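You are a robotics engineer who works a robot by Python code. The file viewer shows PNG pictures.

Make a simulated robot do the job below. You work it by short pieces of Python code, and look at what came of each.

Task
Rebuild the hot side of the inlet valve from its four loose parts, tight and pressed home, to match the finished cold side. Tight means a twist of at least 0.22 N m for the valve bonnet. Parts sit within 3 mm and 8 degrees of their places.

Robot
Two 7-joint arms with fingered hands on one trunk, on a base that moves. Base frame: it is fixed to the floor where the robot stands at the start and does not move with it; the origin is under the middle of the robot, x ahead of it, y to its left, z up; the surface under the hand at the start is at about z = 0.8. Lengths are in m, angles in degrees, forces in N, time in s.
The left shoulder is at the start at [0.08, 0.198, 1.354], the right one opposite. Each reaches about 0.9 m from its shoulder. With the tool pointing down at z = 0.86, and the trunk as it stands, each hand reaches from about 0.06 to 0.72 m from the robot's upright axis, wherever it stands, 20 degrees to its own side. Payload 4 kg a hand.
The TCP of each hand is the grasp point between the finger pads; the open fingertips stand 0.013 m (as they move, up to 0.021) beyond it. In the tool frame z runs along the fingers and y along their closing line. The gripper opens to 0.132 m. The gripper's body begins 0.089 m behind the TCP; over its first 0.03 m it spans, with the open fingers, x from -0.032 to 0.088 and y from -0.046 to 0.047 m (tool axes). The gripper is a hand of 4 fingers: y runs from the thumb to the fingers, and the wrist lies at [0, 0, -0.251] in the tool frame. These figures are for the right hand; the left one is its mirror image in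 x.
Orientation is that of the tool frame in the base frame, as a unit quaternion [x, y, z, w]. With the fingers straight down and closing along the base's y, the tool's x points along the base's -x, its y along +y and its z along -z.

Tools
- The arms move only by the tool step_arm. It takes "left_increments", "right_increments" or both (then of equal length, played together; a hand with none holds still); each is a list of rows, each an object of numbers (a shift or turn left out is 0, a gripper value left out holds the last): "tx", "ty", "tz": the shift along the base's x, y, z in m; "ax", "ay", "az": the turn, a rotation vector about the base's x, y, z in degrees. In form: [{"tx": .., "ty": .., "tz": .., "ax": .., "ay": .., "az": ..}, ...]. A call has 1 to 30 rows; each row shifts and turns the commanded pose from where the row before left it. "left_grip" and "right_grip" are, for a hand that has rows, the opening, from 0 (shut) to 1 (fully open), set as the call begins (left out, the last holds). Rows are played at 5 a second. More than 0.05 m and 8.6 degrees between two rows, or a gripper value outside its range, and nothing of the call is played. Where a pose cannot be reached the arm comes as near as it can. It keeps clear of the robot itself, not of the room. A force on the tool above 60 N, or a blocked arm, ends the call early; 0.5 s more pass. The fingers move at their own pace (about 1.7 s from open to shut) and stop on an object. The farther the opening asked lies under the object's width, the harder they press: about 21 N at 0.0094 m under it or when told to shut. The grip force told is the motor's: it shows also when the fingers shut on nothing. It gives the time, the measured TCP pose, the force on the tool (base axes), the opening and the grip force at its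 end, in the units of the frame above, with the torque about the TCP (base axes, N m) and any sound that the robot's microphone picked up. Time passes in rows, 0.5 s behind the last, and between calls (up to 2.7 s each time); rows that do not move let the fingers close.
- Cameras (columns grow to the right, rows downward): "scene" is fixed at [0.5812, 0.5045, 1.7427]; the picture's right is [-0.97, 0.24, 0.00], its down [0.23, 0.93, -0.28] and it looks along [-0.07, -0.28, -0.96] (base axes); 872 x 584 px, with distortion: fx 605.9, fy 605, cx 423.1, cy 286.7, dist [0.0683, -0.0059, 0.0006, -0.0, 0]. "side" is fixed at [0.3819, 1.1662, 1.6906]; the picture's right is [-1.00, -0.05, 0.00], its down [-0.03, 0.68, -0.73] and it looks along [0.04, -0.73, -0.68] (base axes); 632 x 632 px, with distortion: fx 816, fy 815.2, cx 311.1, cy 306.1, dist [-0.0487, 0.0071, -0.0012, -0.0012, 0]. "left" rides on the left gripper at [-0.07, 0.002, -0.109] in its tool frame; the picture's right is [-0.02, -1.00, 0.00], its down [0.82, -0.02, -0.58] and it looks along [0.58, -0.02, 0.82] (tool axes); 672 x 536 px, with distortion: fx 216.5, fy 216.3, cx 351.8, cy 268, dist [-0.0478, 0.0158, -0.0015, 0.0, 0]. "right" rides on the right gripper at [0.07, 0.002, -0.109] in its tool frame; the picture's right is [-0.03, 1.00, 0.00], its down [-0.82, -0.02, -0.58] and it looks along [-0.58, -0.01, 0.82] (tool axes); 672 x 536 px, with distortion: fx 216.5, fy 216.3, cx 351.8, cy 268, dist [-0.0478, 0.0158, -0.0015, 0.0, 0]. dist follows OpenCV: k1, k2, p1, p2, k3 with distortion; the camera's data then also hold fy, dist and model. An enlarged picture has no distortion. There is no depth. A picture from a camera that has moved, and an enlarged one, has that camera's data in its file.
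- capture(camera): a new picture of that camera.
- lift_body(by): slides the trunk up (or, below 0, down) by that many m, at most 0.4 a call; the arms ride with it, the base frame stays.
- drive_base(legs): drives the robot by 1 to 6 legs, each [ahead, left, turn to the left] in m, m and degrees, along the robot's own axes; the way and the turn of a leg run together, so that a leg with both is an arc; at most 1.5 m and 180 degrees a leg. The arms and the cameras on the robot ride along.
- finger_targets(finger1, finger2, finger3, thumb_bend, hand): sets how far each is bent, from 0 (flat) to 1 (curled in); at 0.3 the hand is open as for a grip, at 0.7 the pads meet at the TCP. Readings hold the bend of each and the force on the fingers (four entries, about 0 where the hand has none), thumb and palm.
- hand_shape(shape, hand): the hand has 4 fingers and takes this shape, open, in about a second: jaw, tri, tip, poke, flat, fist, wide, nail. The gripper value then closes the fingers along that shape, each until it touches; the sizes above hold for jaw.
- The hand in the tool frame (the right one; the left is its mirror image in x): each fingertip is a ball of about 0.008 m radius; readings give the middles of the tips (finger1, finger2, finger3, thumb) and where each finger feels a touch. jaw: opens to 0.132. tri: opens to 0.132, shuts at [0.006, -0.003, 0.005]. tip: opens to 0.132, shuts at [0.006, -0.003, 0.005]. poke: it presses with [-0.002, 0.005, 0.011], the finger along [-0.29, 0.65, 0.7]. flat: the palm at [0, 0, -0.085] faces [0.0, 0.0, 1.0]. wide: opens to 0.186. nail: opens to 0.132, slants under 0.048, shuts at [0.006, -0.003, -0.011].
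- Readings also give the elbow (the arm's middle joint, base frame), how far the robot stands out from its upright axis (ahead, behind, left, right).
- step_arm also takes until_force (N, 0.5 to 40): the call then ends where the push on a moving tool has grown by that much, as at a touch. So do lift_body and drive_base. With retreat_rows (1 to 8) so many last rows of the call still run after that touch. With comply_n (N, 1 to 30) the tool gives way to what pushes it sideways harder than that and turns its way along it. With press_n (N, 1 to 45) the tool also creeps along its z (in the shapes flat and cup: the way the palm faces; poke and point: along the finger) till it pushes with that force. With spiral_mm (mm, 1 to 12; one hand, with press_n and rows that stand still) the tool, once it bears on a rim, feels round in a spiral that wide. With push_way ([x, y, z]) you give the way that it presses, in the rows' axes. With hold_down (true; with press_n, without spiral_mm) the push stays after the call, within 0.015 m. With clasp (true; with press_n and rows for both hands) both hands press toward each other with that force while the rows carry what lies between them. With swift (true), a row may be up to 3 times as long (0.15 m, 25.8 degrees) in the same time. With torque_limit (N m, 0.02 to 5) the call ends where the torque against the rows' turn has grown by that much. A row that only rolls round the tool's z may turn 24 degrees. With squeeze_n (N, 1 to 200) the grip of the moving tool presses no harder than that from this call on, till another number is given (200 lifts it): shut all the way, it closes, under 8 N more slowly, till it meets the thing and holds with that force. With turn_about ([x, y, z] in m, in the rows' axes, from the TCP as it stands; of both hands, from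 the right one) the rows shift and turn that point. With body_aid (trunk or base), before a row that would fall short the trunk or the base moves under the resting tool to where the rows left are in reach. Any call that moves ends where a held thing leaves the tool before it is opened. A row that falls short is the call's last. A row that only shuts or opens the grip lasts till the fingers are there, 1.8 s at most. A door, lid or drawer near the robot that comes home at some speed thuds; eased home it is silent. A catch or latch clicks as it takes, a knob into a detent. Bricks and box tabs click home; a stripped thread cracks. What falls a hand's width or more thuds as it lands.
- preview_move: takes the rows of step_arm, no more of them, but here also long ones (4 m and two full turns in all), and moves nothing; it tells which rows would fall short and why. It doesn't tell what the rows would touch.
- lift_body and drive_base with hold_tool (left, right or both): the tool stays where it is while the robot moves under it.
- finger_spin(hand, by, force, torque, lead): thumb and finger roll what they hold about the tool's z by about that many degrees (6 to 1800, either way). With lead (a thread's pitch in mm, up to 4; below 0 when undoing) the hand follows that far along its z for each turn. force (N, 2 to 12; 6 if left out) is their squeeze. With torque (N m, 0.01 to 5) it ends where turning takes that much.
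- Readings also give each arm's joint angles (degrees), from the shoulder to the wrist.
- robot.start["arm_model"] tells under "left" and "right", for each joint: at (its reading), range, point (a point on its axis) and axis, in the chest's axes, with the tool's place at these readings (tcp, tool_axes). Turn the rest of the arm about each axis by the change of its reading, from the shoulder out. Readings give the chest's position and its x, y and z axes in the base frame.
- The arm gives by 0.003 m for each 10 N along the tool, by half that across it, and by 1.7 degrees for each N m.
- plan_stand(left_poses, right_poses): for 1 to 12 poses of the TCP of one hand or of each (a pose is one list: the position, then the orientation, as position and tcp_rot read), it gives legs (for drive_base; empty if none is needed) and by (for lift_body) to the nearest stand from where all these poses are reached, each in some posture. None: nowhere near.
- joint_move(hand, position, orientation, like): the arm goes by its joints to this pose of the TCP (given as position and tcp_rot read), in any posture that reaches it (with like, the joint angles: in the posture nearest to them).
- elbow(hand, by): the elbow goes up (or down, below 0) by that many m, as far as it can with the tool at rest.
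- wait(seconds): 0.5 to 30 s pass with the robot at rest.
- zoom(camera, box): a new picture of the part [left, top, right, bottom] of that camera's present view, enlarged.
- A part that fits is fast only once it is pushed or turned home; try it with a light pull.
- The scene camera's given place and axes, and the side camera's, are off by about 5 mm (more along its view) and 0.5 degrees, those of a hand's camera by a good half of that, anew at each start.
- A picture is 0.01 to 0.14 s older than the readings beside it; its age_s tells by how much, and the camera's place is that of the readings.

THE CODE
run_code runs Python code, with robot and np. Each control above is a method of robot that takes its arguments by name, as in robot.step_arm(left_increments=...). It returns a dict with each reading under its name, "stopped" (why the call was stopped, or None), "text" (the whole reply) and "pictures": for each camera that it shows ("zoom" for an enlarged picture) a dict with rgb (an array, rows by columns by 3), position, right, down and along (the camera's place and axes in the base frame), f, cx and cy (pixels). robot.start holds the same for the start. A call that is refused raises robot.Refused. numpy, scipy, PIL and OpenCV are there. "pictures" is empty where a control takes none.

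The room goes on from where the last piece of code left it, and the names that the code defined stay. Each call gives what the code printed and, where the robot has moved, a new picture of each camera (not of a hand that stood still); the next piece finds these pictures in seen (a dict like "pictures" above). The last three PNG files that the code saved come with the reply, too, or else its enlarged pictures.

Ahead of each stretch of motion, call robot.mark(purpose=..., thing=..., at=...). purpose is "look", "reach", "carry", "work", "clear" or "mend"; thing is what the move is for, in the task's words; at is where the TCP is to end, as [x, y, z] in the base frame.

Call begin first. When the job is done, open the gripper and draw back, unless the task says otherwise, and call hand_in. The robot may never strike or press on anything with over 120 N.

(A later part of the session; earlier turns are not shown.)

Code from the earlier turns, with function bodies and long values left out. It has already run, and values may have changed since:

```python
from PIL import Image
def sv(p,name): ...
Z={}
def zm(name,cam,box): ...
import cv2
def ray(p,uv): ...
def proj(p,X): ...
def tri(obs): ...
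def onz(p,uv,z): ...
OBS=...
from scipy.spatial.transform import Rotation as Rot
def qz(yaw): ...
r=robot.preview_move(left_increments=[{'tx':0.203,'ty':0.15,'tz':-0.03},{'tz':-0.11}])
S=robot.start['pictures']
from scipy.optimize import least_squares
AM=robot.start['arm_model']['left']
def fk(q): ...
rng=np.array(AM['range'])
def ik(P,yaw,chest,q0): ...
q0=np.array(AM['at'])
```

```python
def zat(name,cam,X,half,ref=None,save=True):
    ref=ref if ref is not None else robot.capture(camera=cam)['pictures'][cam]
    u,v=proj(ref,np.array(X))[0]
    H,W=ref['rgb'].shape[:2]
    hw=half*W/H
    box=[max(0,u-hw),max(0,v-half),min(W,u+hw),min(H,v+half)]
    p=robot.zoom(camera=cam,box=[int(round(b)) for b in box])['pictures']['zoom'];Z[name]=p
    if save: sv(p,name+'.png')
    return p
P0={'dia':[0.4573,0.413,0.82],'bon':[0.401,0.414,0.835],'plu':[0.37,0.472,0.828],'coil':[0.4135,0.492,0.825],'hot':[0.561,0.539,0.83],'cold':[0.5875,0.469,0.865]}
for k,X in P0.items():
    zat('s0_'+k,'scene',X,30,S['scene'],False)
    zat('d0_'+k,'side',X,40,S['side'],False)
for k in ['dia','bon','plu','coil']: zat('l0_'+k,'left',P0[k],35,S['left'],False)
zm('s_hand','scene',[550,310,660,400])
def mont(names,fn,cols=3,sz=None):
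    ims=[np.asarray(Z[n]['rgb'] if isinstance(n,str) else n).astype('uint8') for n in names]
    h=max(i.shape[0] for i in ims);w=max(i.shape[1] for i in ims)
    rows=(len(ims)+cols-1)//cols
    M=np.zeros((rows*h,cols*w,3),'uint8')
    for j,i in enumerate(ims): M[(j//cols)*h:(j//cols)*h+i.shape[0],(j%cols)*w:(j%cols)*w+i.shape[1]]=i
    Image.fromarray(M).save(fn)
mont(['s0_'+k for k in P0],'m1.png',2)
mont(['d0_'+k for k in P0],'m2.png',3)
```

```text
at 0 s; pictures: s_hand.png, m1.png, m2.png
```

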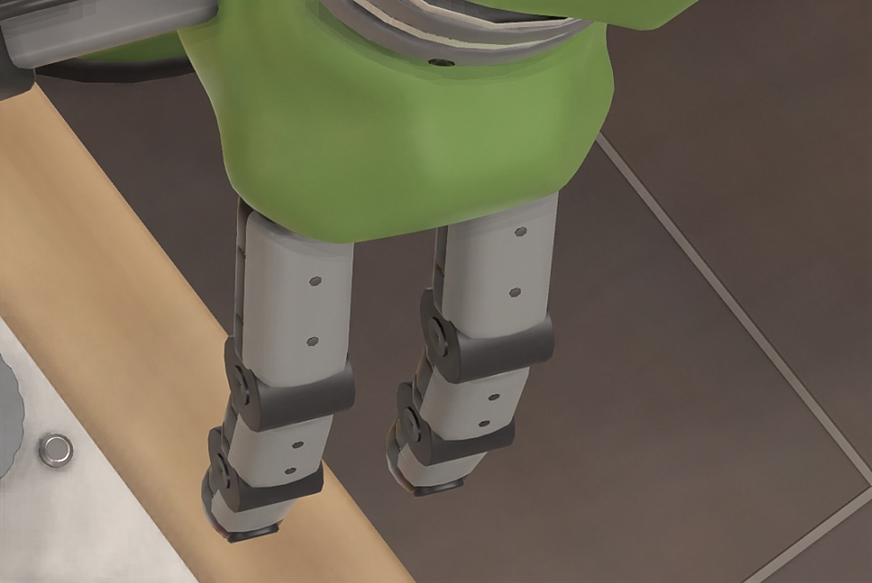

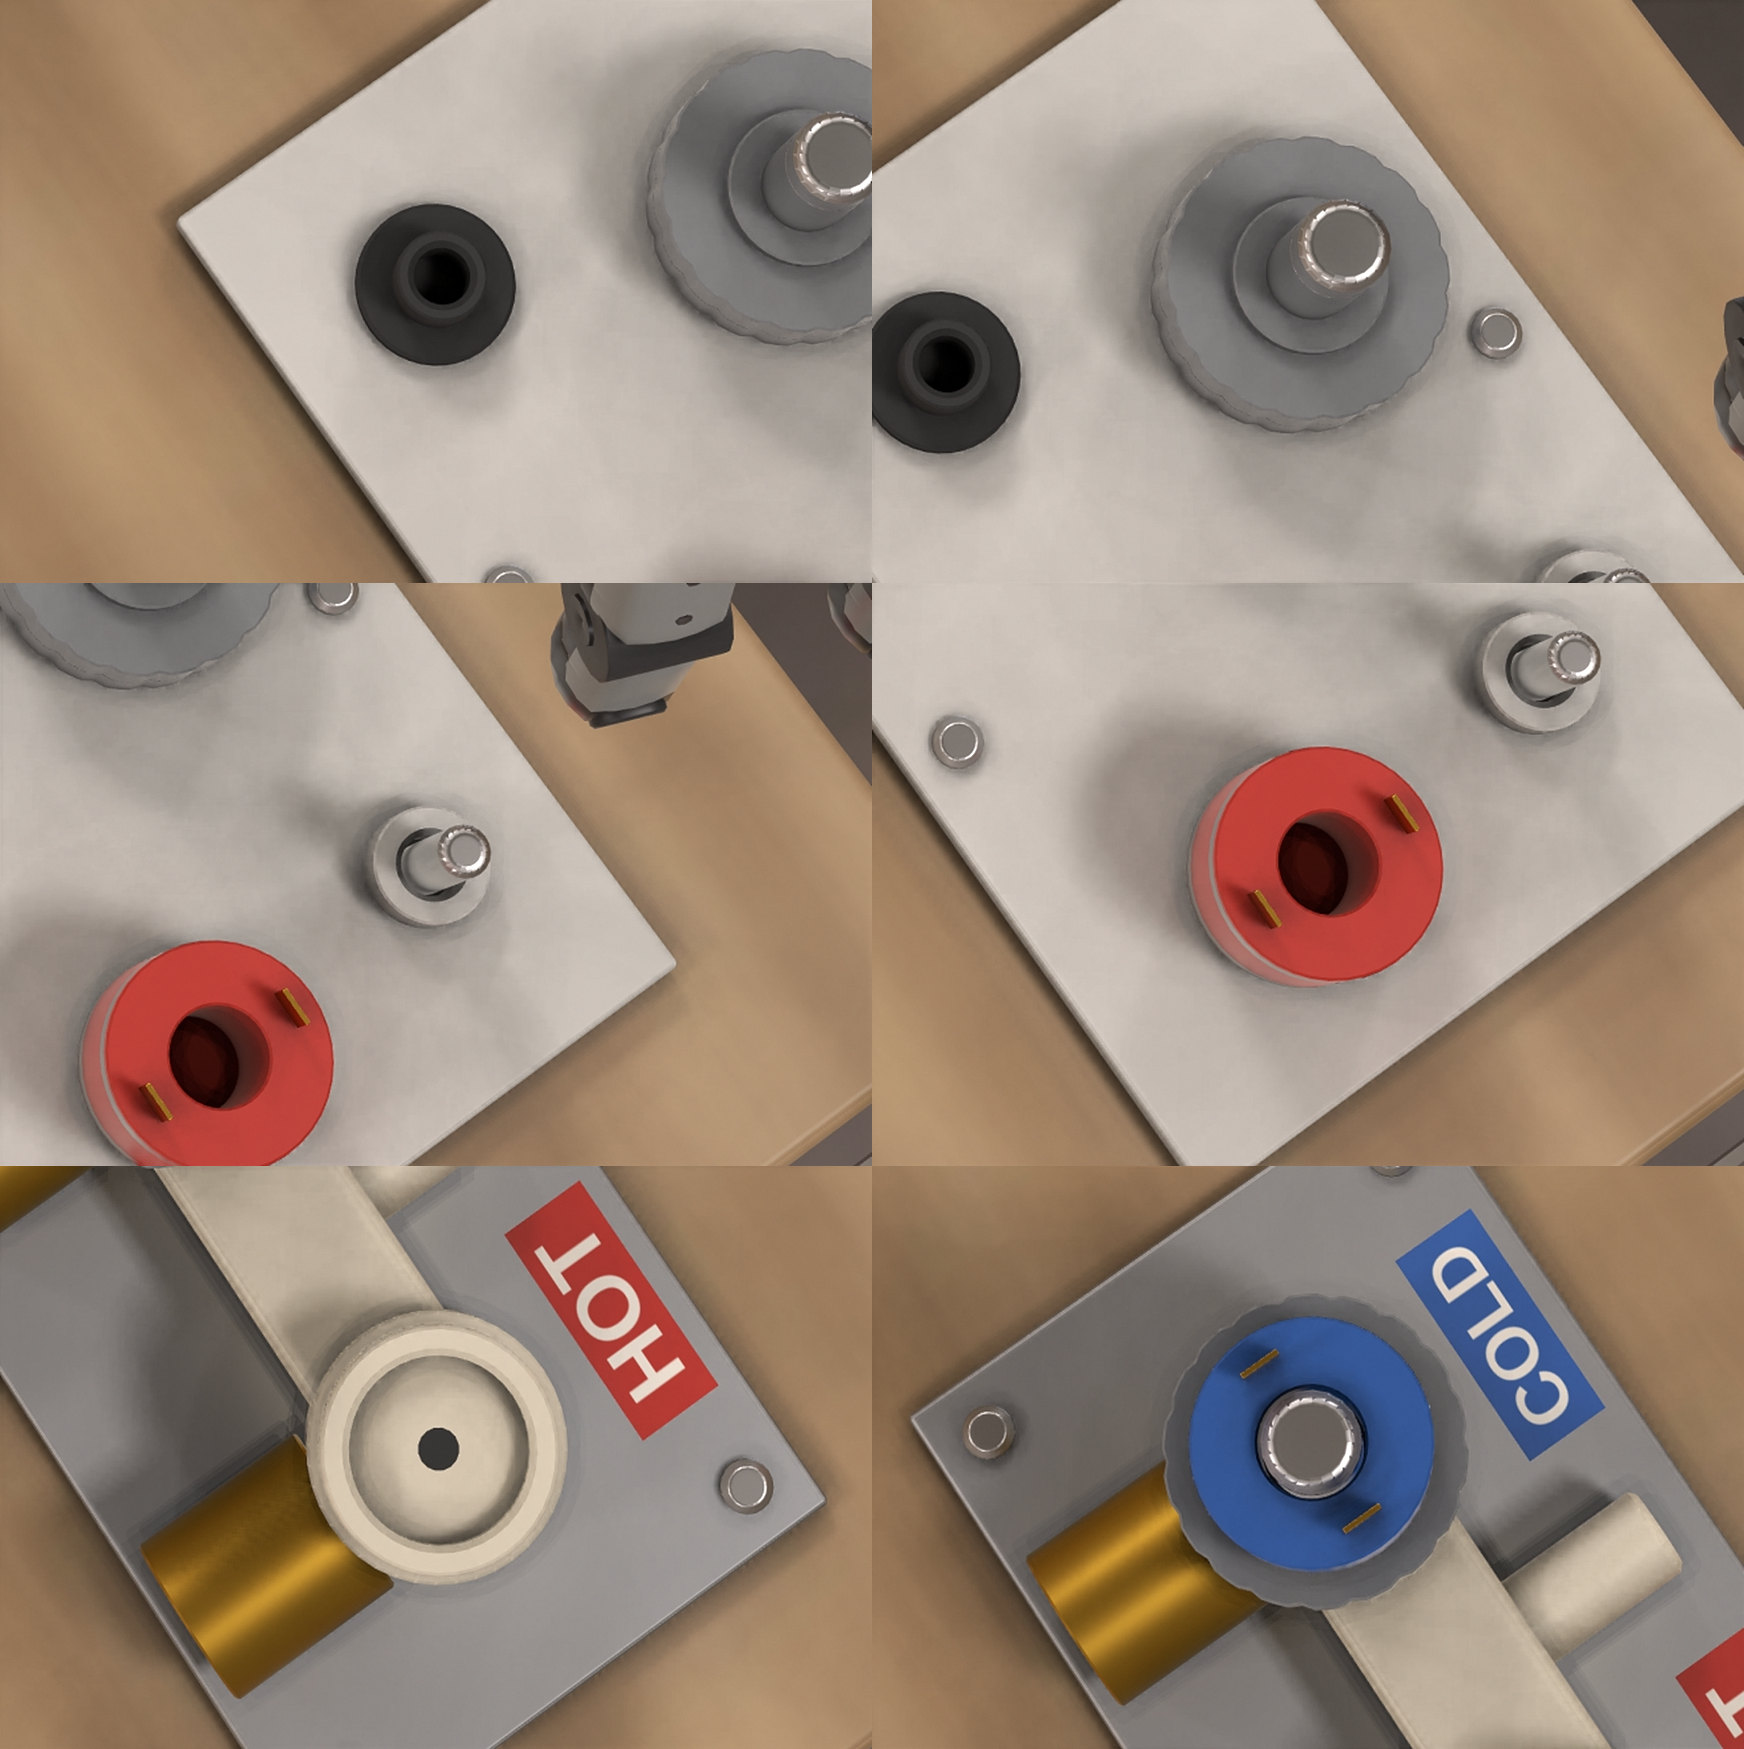

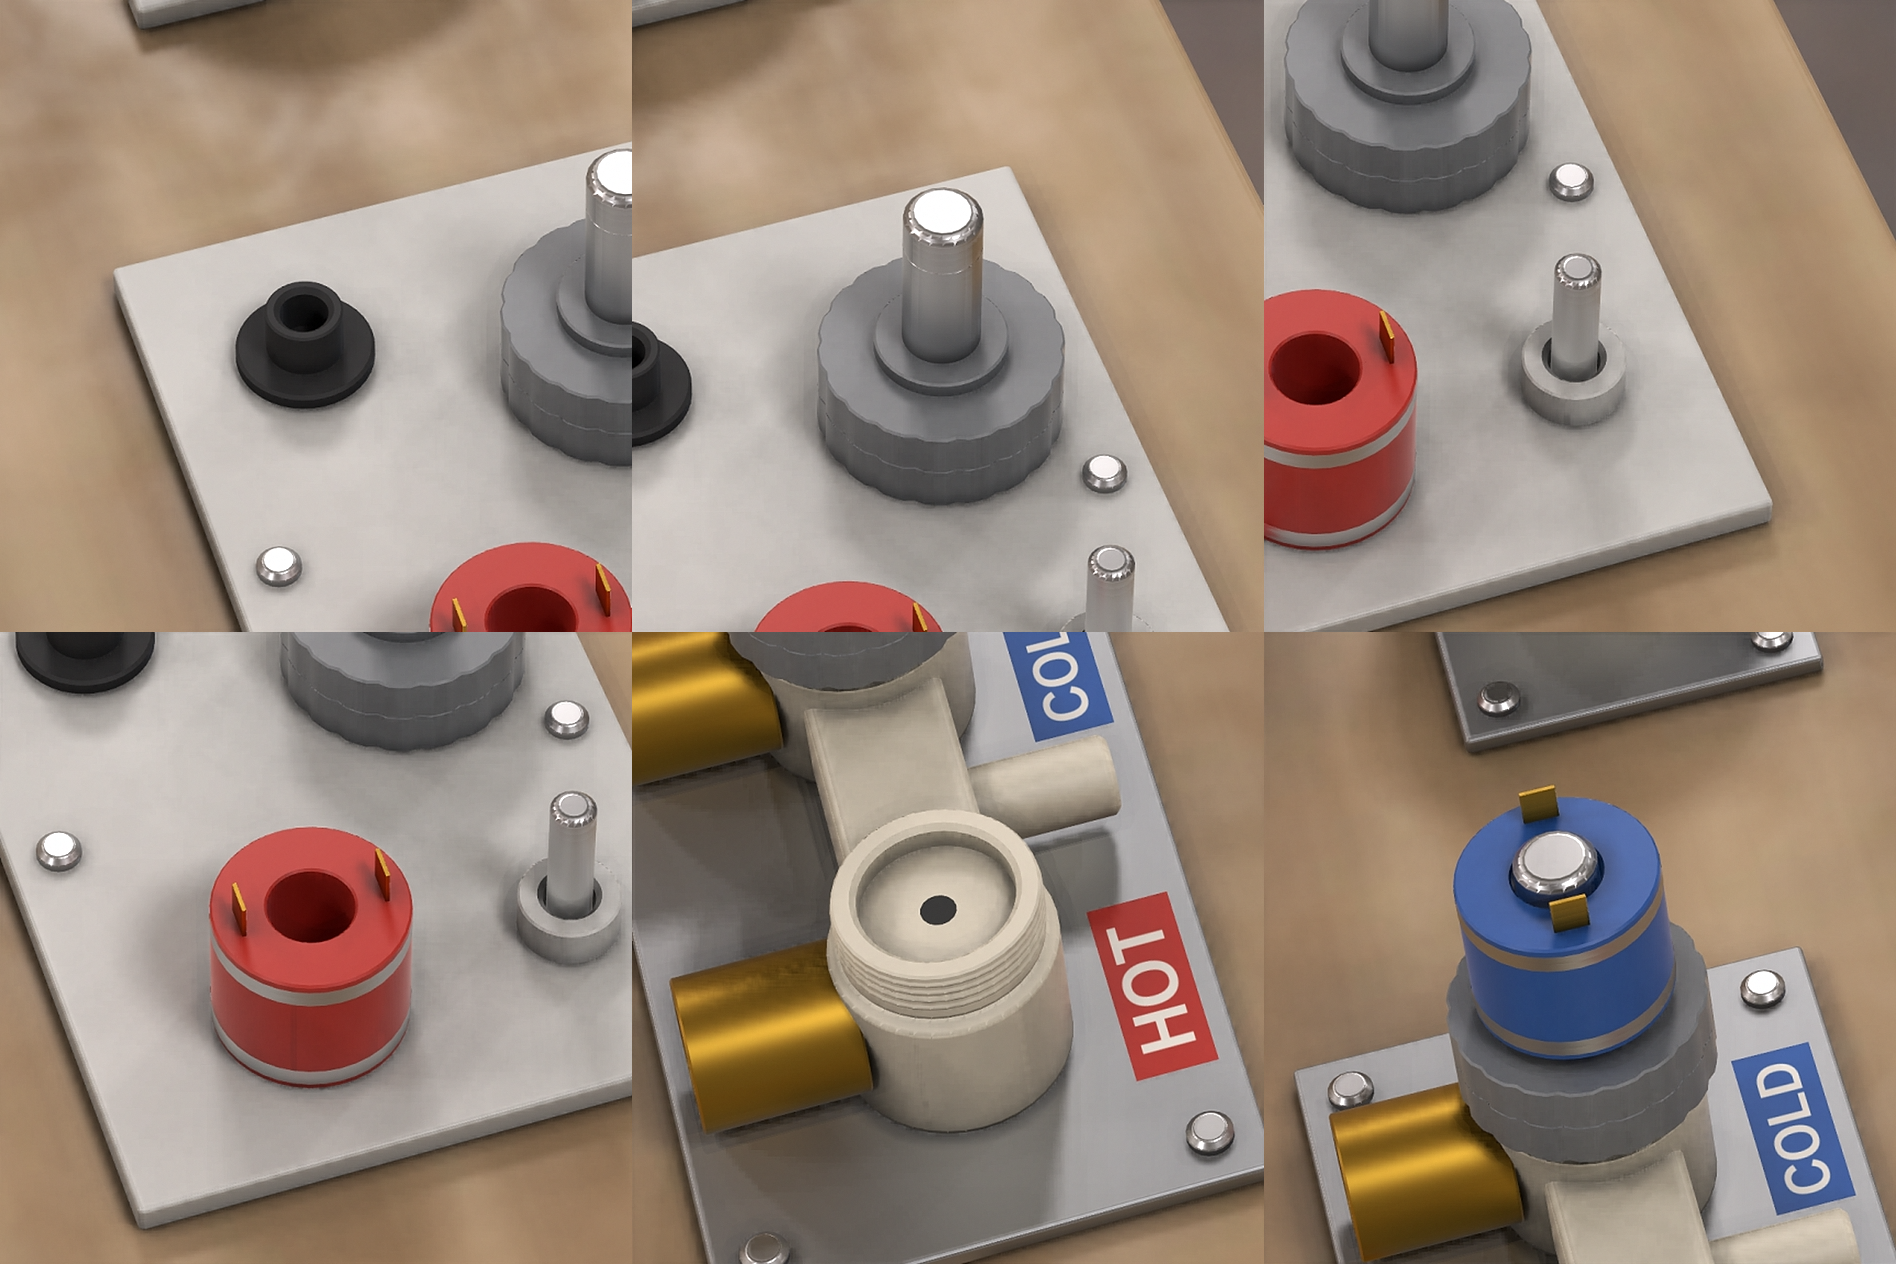

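```python
POSE={}
for k in Z:
    if k.startswith('l'): POSE[k]=(np.array(robot.start['left_position']),np.array(robot.start['left_tcp_rot']))
def show(r):
    print('stopped:',r['stopped'])
    print('\n'.join(l for l in r['text'].split('\n') if not l.startswith('right_') and not l.startswith('stands') and not l.startswith('chest axes')))
robot.mark(purpose='reach',thing='diaphragm',at=[0.433,0.465,0.987])
r=robot.drive_base(legs=[[0.075,0.075,0]]);show(r)
r=robot.hand_shape(shape='tip',hand='left');show(r)
```

```text
stopped: None
t: 1.8
left_position: [0.4348, 0.4655, 0.986]
left_tcp_rot: [0.002, 1.0, -0.001, -0.001]
left_ft_force: [-0.2, -0.1, -0.3]
left_ft_torque: [0.0, 0.0, -0.04]
left_gripper_width: 0.132
left_finger_force: 0.1
left_shape: jaw
left_bend: [0.3, 0.3, 0.3, 0.3]
left_finger forces: [0.0, 0.0, 0.1, 0.0, 0.0, 0.0]
left_fingertips: [[-0.0181, 0.0743, 0.0053], [0.0173, 0.0744, 0.0048], [0.0176, -0.0737, 0.0043], [-0.0185, -0.0738, 0.0047]]
left_joint angles: [34.8, -41.9, 92.9, 62.4, 61.4, -149.6, 116.7]
left_elbow: [0.1882, 0.2925, 1.1506]
the left upper arm leant on something, up to 20 N
trunk travel left (down, up): [-0.763, 0.077]
robot x, y, heading: [0.0727, 0.0762, 0.1]
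chest position: [0.0797, 0.0791, 1.3539]
stopped: None
t: 2.7
left_position: [0.4312, 0.4634, 0.9866]
left_tcp_rot: [0.003, 1.0, 0.0, 0.0]
left_ft_force: [-0.4, 0.1, -0.1]
left_ft_torque: [-0.03, 0.03, 0.0]
left_gripper_width: 0.132
left_finger_force: 0.0
left_shape: tip
left_bend: [0.3, 0.3, 0.3, 0.3]
left_finger forces: [0.0, 0.0, 0.0, 0.1, 0.0, 0.0]
left_fingertips: [[-0.0181, 0.0743, 0.0053], [0.0173, 0.0744, 0.0048], [0.0176, -0.0737, 0.0043], [-0.0185, -0.0738, 0.0047]]
left_joint angles: [34.8, -41.7, 92.8, 62.3, 61.4, -149.5, 116.6]
left_elbow: [0.1882, 0.2925, 1.1506]
trunk travel left (down, up): [-0.763, 0.077]
robot x, y, heading: [0.0724, 0.0759, 0.1]
chest position: [0.0758, 0.0744, 1.3536]
at 3 s; pictures: scene, right, left, side
```

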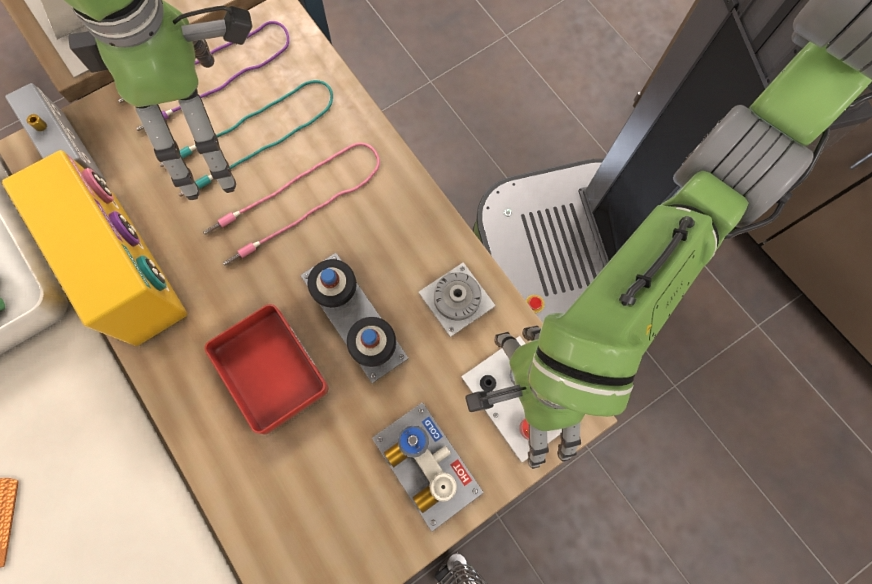

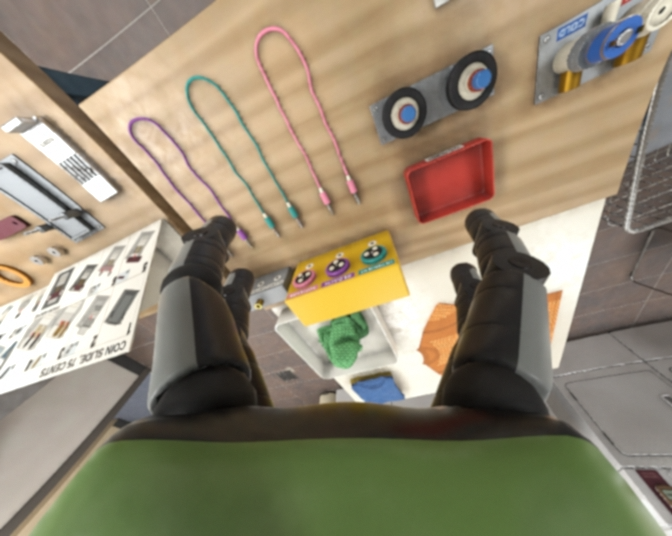

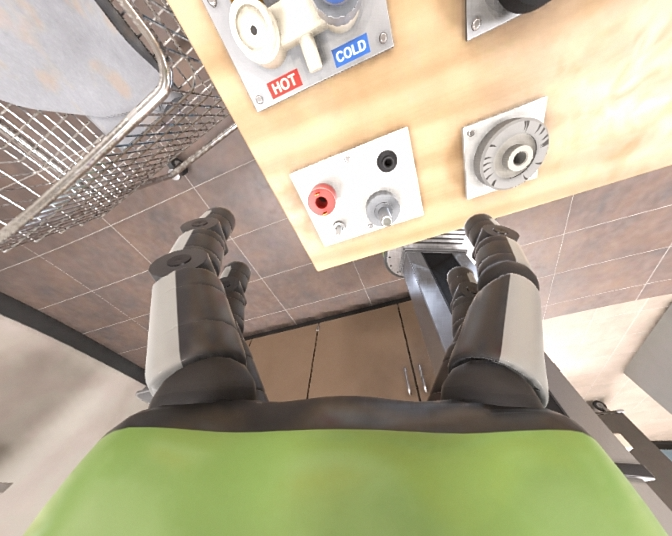

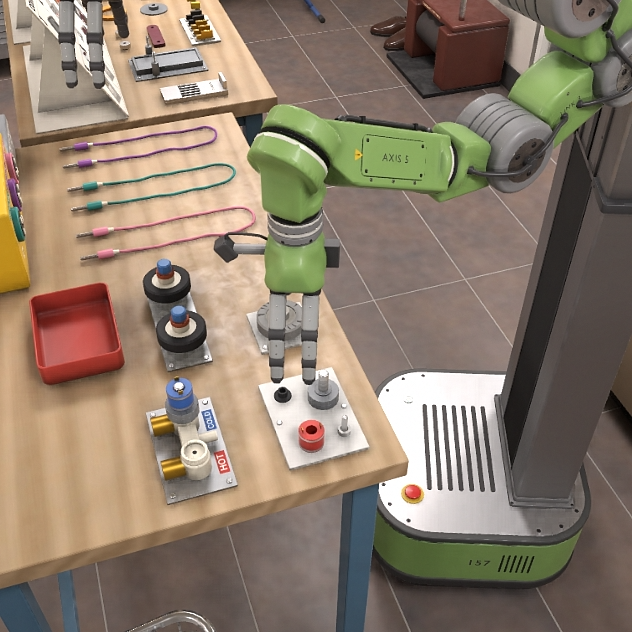

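```python
LAST=r
def cur(): return np.array(LAST['left_position']),np.array(LAST['left_tcp_rot'])
def lz(name,box):
    p=zm(name,'left',box);POSE[name]=cur();return p
print({k:v for k,v in seen['left'].items() if k!='rgb'})
lz('l1_parts',[280,120,435,245])
lz('l1_valve',[205,0,400,120])
zm('d1_hand','side',[240,280,350,390])
```

```text
{'position': array([0.5026, 0.4639, 1.0954]), 'right': array([ 0.0193, -0.9998, -0.0015]), 'down': array([-0.8167, -0.0167,  0.5769]), 'along': array([-0.5768, -0.0099, -0.8168]), 'f': 216.5, 'cx': 351.8, 'cy': 268.0, 'fy': 216.3, 'dist': array([-0.0478,  0.0158, -0.0015,  0.    ,  0.    ]), 'model': 'radial', 'age_s': 0.054}
at 3 s; pictures: l1_parts.png, l1_valve.png, d1_hand.png
```

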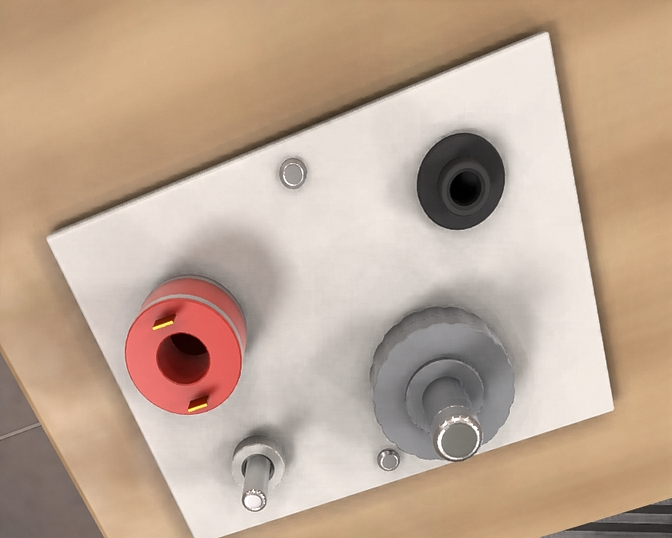

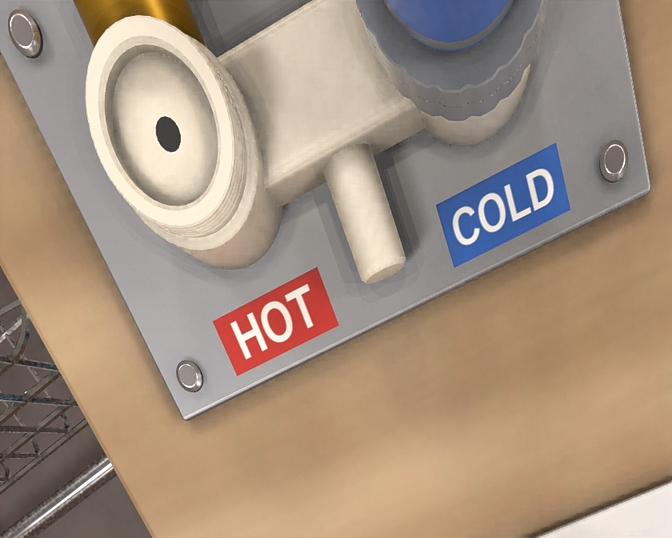

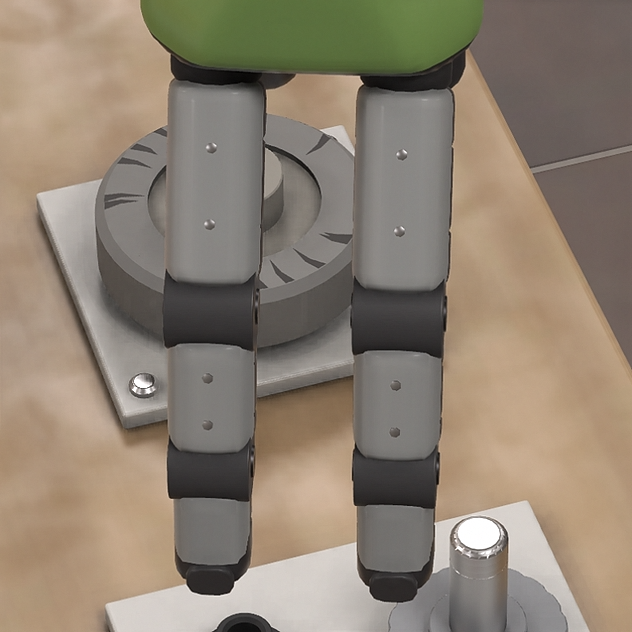

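```python
def Rz(yaw): return Rot.from_quat(qz(yaw))
def yaw_of(q):
    x=Rot.from_quat(q).apply([1,0,0]);return np.degrees(np.arctan2(-x[1],-x[0]))
YAW=0.0
def mkrows(P,Rs):
    rows=[]
    for i in range(1,len(P)):
        d=P[i]-P[i-1];w=(Rs[i]*Rs[i-1].inv()).as_rotvec(degrees=True)
        rows.append(dict(tx=float(d[0]),ty=float(d[1]),tz=float(d[2]),ax=float(w[0]),ay=float(w[1]),az=float(w[2])))
    return rows
def ease(n,a=0.25):
    t=(np.arange(n)+0.5)/n
    v=np.minimum(1,np.minimum(t,1-t)/a+0.1);return np.r_[0,np.cumsum(v)/v.sum()]
def plan(ways,yaw,n,a=0.25,yspan=(0,1),tilt=None):
    # smooth path from the present pose through the ways; the hand ends upright at this yaw
    p0,q0=cur();R0=Rot.from_quat(q0)
    y0=YAW+((yaw_of(q0)-YAW+180)%360-180)
    W=np.array([p0]+[np.array(w,float) for w in ways])
    for _ in range(3):
        if len(W)>2:
            N=[W[0]]
            for i in range(len(W)-1):
                if i>0:N.append(0.75*W[i]+0.25*W[i+1])
                if i<len(W)-2:N.append(0.25*W[i]+0.75*W[i+1])
            W=np.array(N+[W[-1]])
    L=np.r_[0,np.cumsum(np.linalg.norm(np.diff(W,axis=0),axis=1)+1e-9)];s=ease(n,a)
    P=np.stack([np.interp(s*L[-1],L,W[:,k]) for k in range(3)],1)
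    e0=(R0*Rz(y0).inv()).as_rotvec();e1=np.zeros(3) if tilt is None else np.radians(tilt)
    sy=np.clip((s-yspan[0])/(yspan[1]-yspan[0]),0,1)
    Rs=[Rot.from_rotvec(e0*(1-u)+e1*u)*Rz(y0+(yaw-y0)*u) for u in sy]
    return mkrows(P,Rs)
def step(rows,**kw):
    global LAST,YAW
    r=robot.step_arm(left_increments=rows,**kw);LAST=r
    YAW+=sum(x.get('az',0) for x in rows)
    YAW=YAW+((yaw_of(r['left_tcp_rot'])-YAW+180)%360-180)
    show(r);print('yaw',round(YAW,2));return r
def tcp_for(pinch,yaw,off=(-0.018,0,0)):
    return np.array(pinch)-Rz(yaw).apply(off)
T=tcp_for([0.4573,0.414,0.893],-125)
rows=plan([T],-125,19,a=0.15)
print(max(abs(x['az']) for x in rows));print(robot.preview_move(left_increments=rows)['text'])
robot.mark(purpose='reach',thing='diaphragm',at=list(T))
r=step(rows,left_grip=0.19)
```

```text
7.438656723400014
every row is in reach
left fingertips at the last pose, as now bent (base frame): [[0.519, 0.371, 0.889], [0.54, 0.4, 0.889], [0.418, 0.485, 0.889], [0.398, 0.455, 0.889]]
stopped: None
t: 7.4
left_position: [0.4688, 0.4279, 0.8938]
left_tcp_rot: [0.886, 0.463, -0.002, 0.001]
left_ft_force: [0.1, -1.0, -0.1]
left_ft_torque: [0.01, 0.04, 0.02]
left_gripper_width: 0.0246
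left_finger_force: 0.0
left_shape: tip
left_bend: [0.63, 0.63, 0.63, 0.62]
left_finger forces: [0.0, 0.0, 0.0, 0.0, 0.0, 0.0]
left_fingertips: [[-0.0178, 0.0204, 0.0048], [0.0178, 0.0198, 0.0051], [0.0189, -0.0195, 0.0053], [-0.0175, -0.0209, 0.0048]]
left_joint angles: [26.8, -23.4, 54.9, 79.3, 57.1, -143.9, -4.4]
left_elbow: [0.1995, 0.2947, 1.0711]
left joints allow a turn about the tool's z of: [180.0, -190.0]
trunk travel left (down, up): [-0.763, 0.077]
robot x, y, heading: [0.0723, 0.0758, 0.1]
chest position: [0.0764, 0.0751, 1.351]
yaw -124.82
at 7 s; pictures: scene, left, side
```

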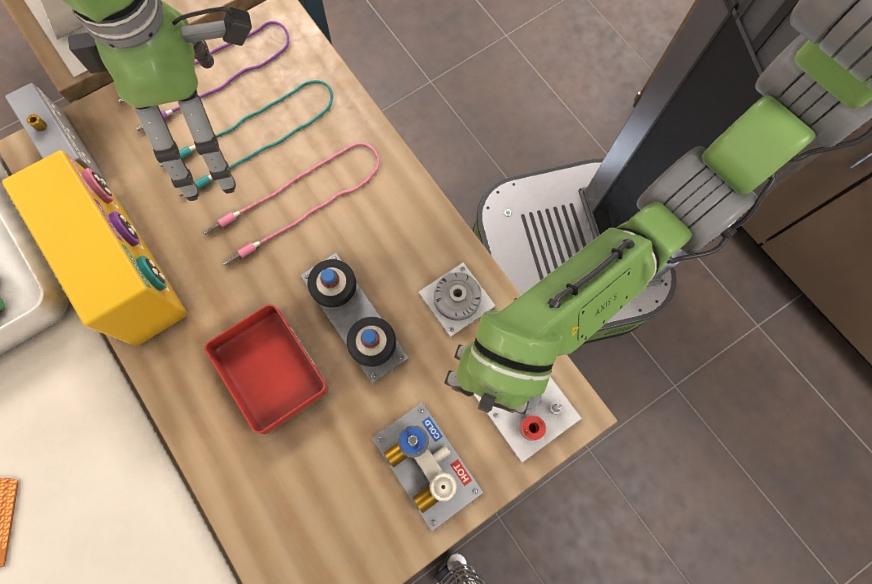

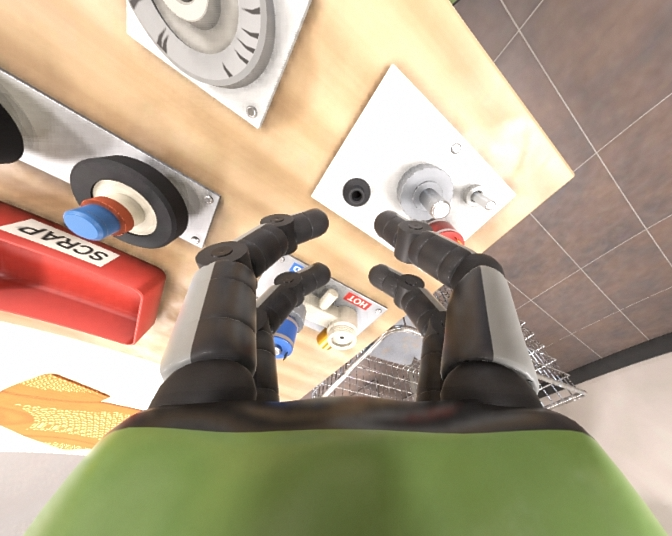

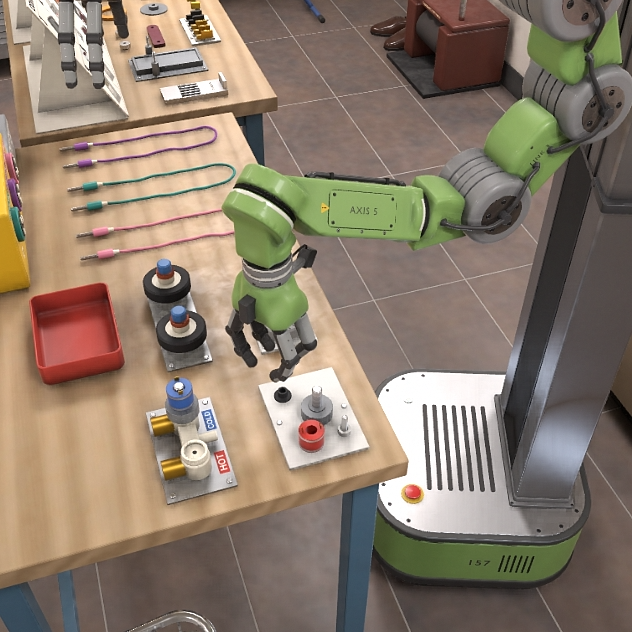

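```python
zm('d2_parts','side',[255,350,375,470])
lz('l2_parts',[305,110,525,285])
zm('d2_hand','side',[210,270,340,400])
print(r['text'])
```

```text
t: 7.4
left_position: [0.4688, 0.4279, 0.8938]
left_tcp_rot: [0.886, 0.463, -0.002, 0.001]
left_ft_force: [0.1, -1.0, -0.1]
left_ft_torque: [0.01, 0.04, 0.02]
left_gripper_width: 0.0246
left_finger_force: 0.0
left_shape: tip
left_bend: [0.63, 0.63, 0.63, 0.62]
left_finger forces: [0.0, 0.0, 0.0, 0.0, 0.0, 0.0]
left_fingertips: [[-0.0178, 0.0204, 0.0048], [0.0178, 0.0198, 0.0051], [0.0189, -0.0195, 0.0053], [-0.0175, -0.0209, 0.0048]]
left_joint angles: [26.8, -23.4, 54.9, 79.3, 57.1, -143.9, -4.4]
left_elbow: [0.1995, 0.2947, 1.0711]
right_position: [0.7254, 0.1222, 1.1722]
right_tcp_rot: [0.002, 1.0, -0.001, -0.001]
right_ft_force: [-0.3, -0.3, 0.0]
right_ft_torque: [-0.06, -0.02, -0.01]
right_gripper_width: 0.132
right_finger_force: 0.0
right_shape: jaw
right_bend: [0.3, 0.3, 0.3, 0.3]
right_finger forces: [0.1, 0.0, 0.0, 0.0, 0.0, 0.1]
right_fingertips: [[0.0179, 0.0746, 0.0047], [-0.0183, 0.0744, 0.0052], [-0.0179, -0.0735, 0.0054], [0.0184, -0.0743, 0.0057]]
right_joint angles: [-23.5, 77.1, 1.7, 38.8, 107.6, 161.9, 41.1]
right_elbow: [0.461, 0.0086, 1.3188]
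left joints allow a turn about the tool's z of: [180.0, -190.0]
trunk travel left (down, up): [-0.763, 0.077]
robot x, y, heading: [0.0723, 0.0758, 0.1]
stands out: [0.716, 0.275, 0.416, 0.285]
chest position: [0.0764, 0.0751, 1.351]
chest axes: [[1.0, -0.0038, -0.0027], [0.0038, 1.0, -0.0012], [0.0027, 0.0012, 1.0]]
at 7 s; pictures: d2_parts.png, l2_parts.png, d2_hand.png
```

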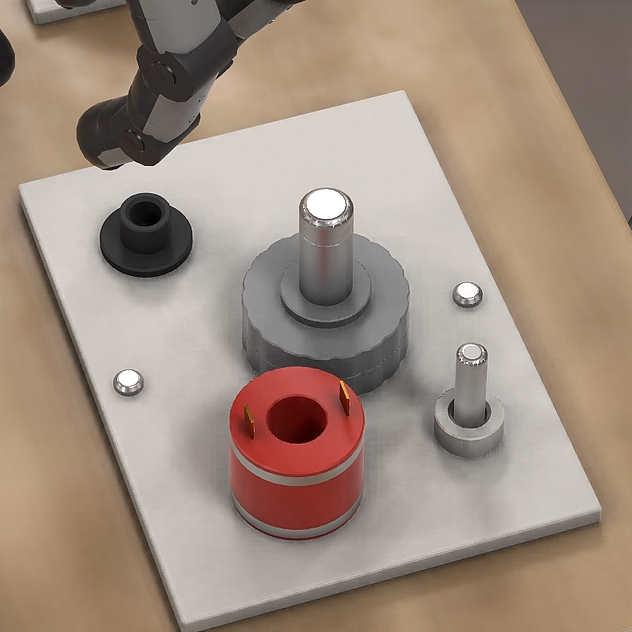

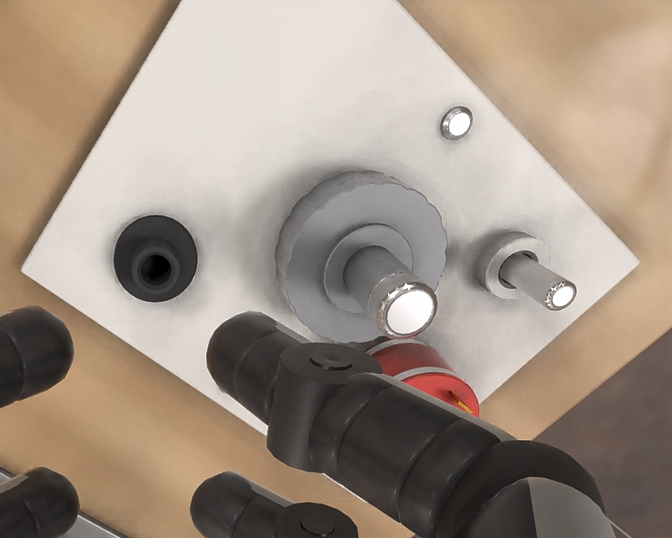

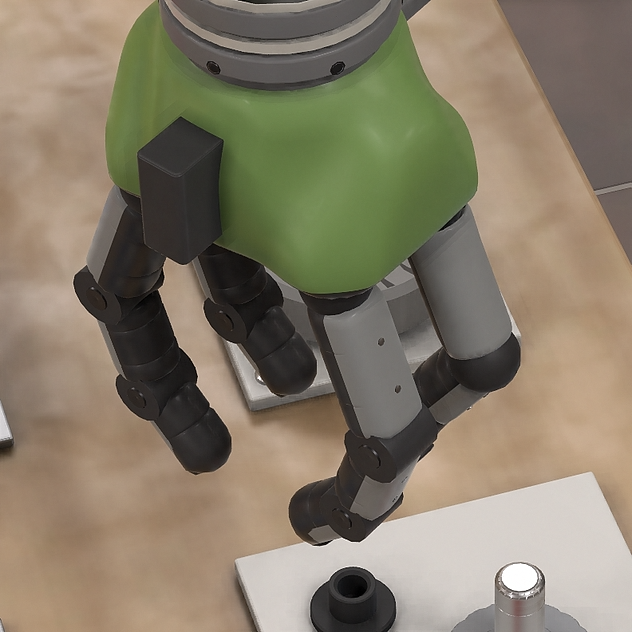

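```python
lz('l2_a',[320,130,430,218])
lz('l2_b',[420,130,530,218])
lz('l2_valve',[280,265,392,355])
lz('l2_dial',[190,85,340,205])
mont(['l2_a','l2_b','l2_valve','l2_dial'],'m1.png',2)
mont(['l0_dia','l0_bon','l0_plu','l0_coil'],'m2.png',2)
for k in ['l0_dia','l0_bon','l0_plu','l0_coil']: POSE[k]=POSE['l_parts']
import os
for f in ['l2_a','l2_b','l2_valve','l2_dial']: os.remove(f+'.png')
```

```text
at 7 s; pictures: m1.png, m2.png
```

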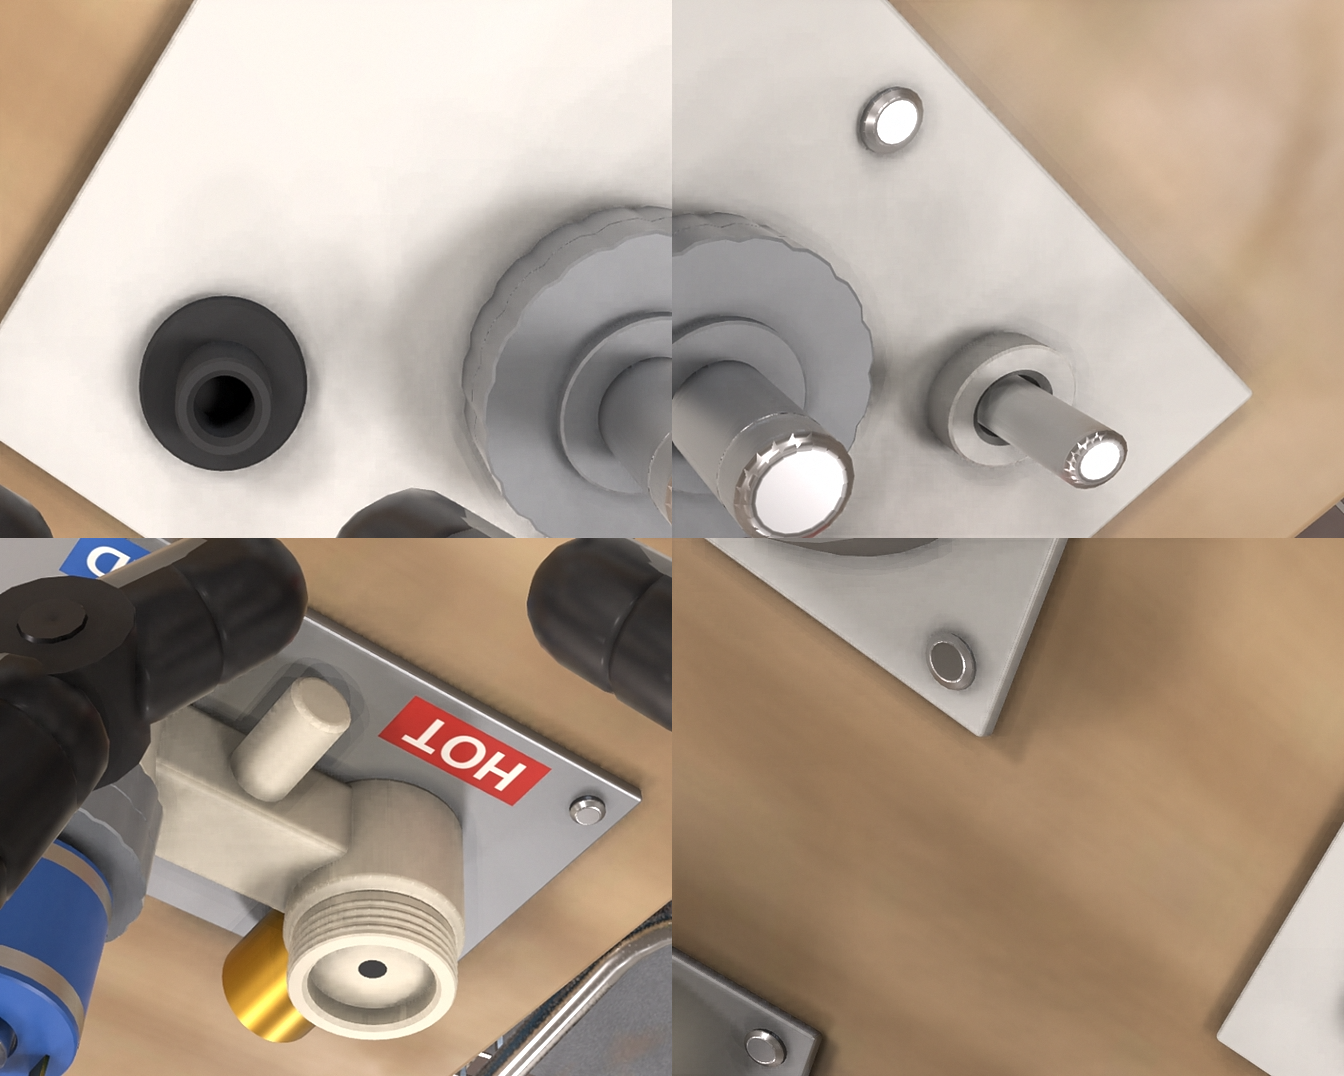

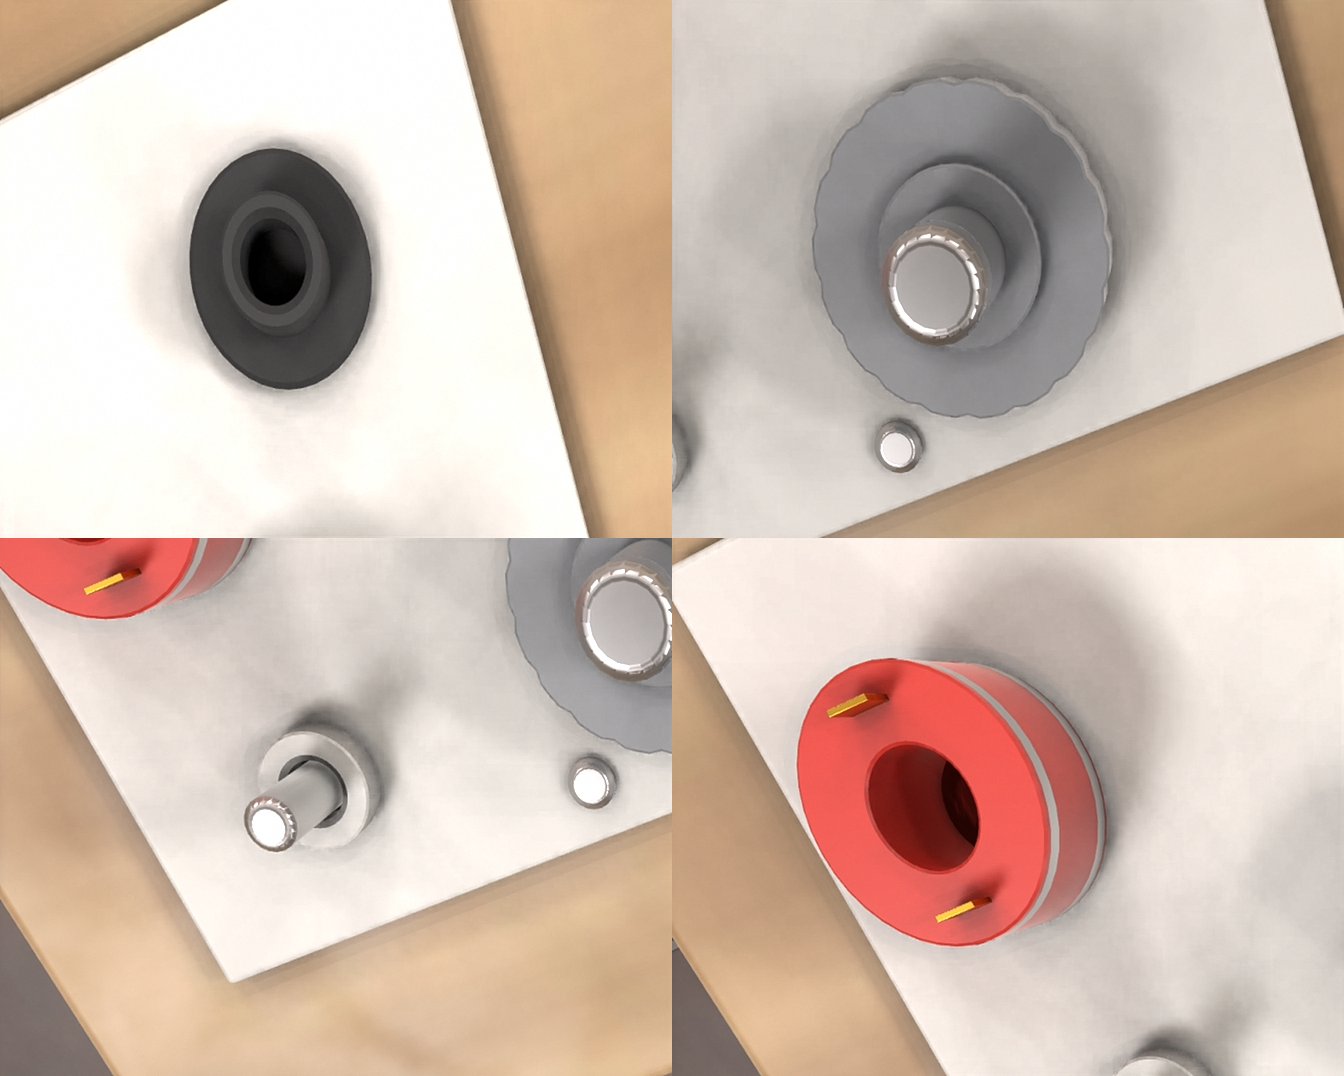

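```python
from scipy.ndimage import map_coordinates, gaussian_filter
def circ(c,r,n=72,a0=0,a1=360):
    t=np.radians(np.linspace(a0,a1,n,endpoint=(a1-a0<360)));return np.array(c)+r*np.stack([np.cos(t),np.sin(t),0*t],1)
def gray(p,log=True):
    g=np.asarray(p['rgb']).astype(float)
    return gaussian_filter(np.log(g+12) if log else g/80,(0.8,0.8,0))
def edges(G,pts,nrm,w):
    s=np.arange(-w,w+0.01,0.25)
    X=pts[:,None,:]+nrm[:,None,:]*s[None,:,None]
    V=np.stack([map_coordinates(G[...,c],[X[...,1],X[...,0]],order=1,mode='nearest') for c in range(3)],-1)
    D=np.linalg.norm(V[:,4:]-V[:,:-4],axis=-1);i=D.argmax(1)
    return s[2:-2][i],D.max(1)
def fitc(p,uv,z,r,w=4,a0=0,a1=360,scale=True):
    G=gray(p);uv=np.array(uv,float)
    for it in range(4):
        c=onz(p,uv,z);P=proj(p,circ(c,r,72,a0,a1));P2=proj(p,circ(c,r*1.01,72,a0,a1))
        tg=np.gradient(P,axis=0);n=np.stack([tg[:,1],-tg[:,0]],1);n/=np.linalg.norm(n,axis=1)[:,None]
        n*=np.sign(((P2-P)*n).sum(1))[:,None]
        d,m=edges(G,P,n,w if it<2 else 2.5)
        A=np.c_[n,((P2-P)*n).sum(1)*100] if scale else n
        wt=np.sqrt(np.minimum(m/np.median(m),1))
        x=least_squares(lambda x:(A@x-d)*wt,np.zeros(A.shape[1]),loss='cauchy',f_scale=0.5).x
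        uv=uv+x[:2]
        if scale:r*=1+x[2]
    return uv,r,float(np.median(abs(A@x-d)))
RAW={
's0_dia':{'dia':(440.5,276.5)},'s0_bon':{'bon':(472.5,243),'r1':(625.5,331.5)},'s0_plu':{'plu':(464.5,267.5)},
's0_coil':{'r2':(86.5,158),'coil':(456.5,280)},'s0_hot':{'hole':(438.5,282.5),'v3':(747,320)},'s0_cold':{'cold':(438,275.5),'v2':(115.5,265.5)},
's_valve':{'v1':(398,63.5),'v4':(448,532)},
'd0_dia':{'dia':(303,310),'r2':(278,560)},'d0_bon':{'bon':(311,212),'r1':(472.5,467)},'d0_plu':{'plu':(313,267)},'d0_coil':{'coil':(311,274)},
'd0_hot':{'hole':(306,278),'v3':(578,496),'v4':(132,616)},'d0_cold':{'cold':(290,224),'v1':(499,352),'v2':(87,453)},
'd1_hand':{'e1':(142.5,381)},'d2_parts':{'bon2':(326,204)},
'l0_dia':{'dia':(272,262)},'l0_bon':{'bon':(261,286),'r1':(224.5,449)},'l0_plu':{'plu':(267,288)},'l0_coil':{'coil':(250,269)},'l_parts':{'r2':(287,165)},
'l1_parts':{'dia':(464,188),'bon':(457,438),'plu':(254,500),'coil':(183,358.5),'r1':(388.5,460),'r2':(293,173)},
'l1_valve':{'hole':(168,133.5),'v3':(189,375),'v1':(613,161),'v4':(23,31)},
'l2_a':{'dia':(224,406)},'l2_b':{'r1':(224,122),'plu':(428,461),'bon2':(127,490)},'l2_valve':{'hole':(372.5,430.5),'v3':(588,275)},'l2_dial':{'e1':(274,124)},
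}
RAD=dict(dia=4.4,bon=5,bon2=5,cold=5,plu=2.4,coil=7.6,hole=3)
ZZ=dict(dia=.826,bon=.867,bon2=.867,cold=.891,plu=.845,coil=.841,hole=.842)
FIT={}
for n,o in RAW.items():
    FIT[n]={}
    for k,uv in o.items():
        u,rr,e=fitc(Z[n],uv,ZZ.get(k,.812),RAD.get(k,2.7)/1000)
        FIT[n][k]=u;print(n,k,(u-uv).round(1),round(rr*1000,2),round(e,2))
lz('l2_t1',[285,195,365,259]);lz('l2_t2',[350,195,430,259]);lz('l2_t3',[290,245,410,305])
```

```text
s0_dia dia [ 1.  -1.5] 4.35 0.25
s0_bon bon [ 0.5 -1.2] 5.08 0.56
s0_bon r1 [ 1.8 -0.4] 2.78 0.28
s0_plu plu [-0.2 -2. ] 2.46 0.28
s0_coil r2 [0.8 0.3] 2.75 0.28
s0_coil coil [-0.1 -0.7] 7.49 0.25
s0_hot hole [-0.  -0.5] 2.93 0.22
s0_hot v3 [ 0.1 -0.7] 2.93 0.26
s0_cold cold [-0.4 -1.2] 5.14 0.45
s0_cold v2 [ 0.6 -0.6] 2.67 0.26
s_valve v1 [-0.3  0.2] 3.07 0.25
s_valve v4 [ 0.3 -0.5] 3.03 0.23
d0_dia dia [0.3 2.6] 4.34 0.03
d0_dia r2 [-0.  -1.2] 2.59 0.25
d0_bon bon [-1.1 -1.3] 4.97 0.24
d0_bon r1 [-0.7 -0.8] 2.6 0.25
d0_plu plu [-0.2 -0.7] 2.4 0.26
d0_coil coil [-0.8  0.4] 7.48 0.25
d0_hot hole [-0.4 -0.6] 2.93 0.24
d0_hot v3 [-1.2 -1.3] 2.88 0.34
d0_hot v4 [-1.4  0.3] 2.62 0.27
d0_cold cold [-1.4 -1.9] 5.26 0.27
d0_cold v1 [-1.5 -2.4] 2.61 0.47
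d0_cold v2 [-2.7 -1.2] 2.76 0.62
d1_hand e1 [ 1.2 -1.2] 2.63 0.27
d2_parts bon2 [-0.7 -0.6] 4.93 0.25
l0_dia dia [0.5 0.1] 4.24 0.23
l0_bon bon [ 0.7 -0.2] 4.89 0.48
l0_bon r1 [0.1 1.1] 2.66 0.29
l0_plu plu [1.1 2.2] 2.61 0.47
l0_coil coil [1.5 1.6] 7.27 0.25
l_parts r2 [-3.  -1.5] 3.1 0.48
l1_parts dia [1.1 0.5] 4.19 0.23
l1_parts bon [-0.1  2.9] 5.3 0.29
l1_parts plu [-1.8  2. ] 2.58 0.34
l1_parts coil [-0.4  0.1] 7.34 0.26
l1_parts r1 [-0.2 -0.2] 3.97 0.29
l1_parts r2 [-0.1  1.2] 2.98 0.24
l1_valve hole [-0.1  0.6] 2.86 0.02
l1_valve v3 [-3.1  0.7] 2.98 0.61
l1_valve v1 [ 1.2 -3.1] 2.72 0.47
l1_valve v4 [-1.5 -0.2] 2.86 0.32
l2_a dia [-0.5  0.5] 4.17 0.24
l2_b r1 [ 0.8 -0.4] 2.57 0.23
l2_b plu [-0.2 -0.3] 2.37 0.26
l2_b bon2 [1.6 0.8] 4.97 0.72
l2_valve hole [-0.4  0.2] 2.82 0.25
l2_valve v3 [-0.3  2. ] 2.84 0.3
l2_dial e1 [ 0.6 -0.8] 2.56 0.25
at 7 s; pictures: l2_t1.png, l2_t2.png, l2_t3.png
```

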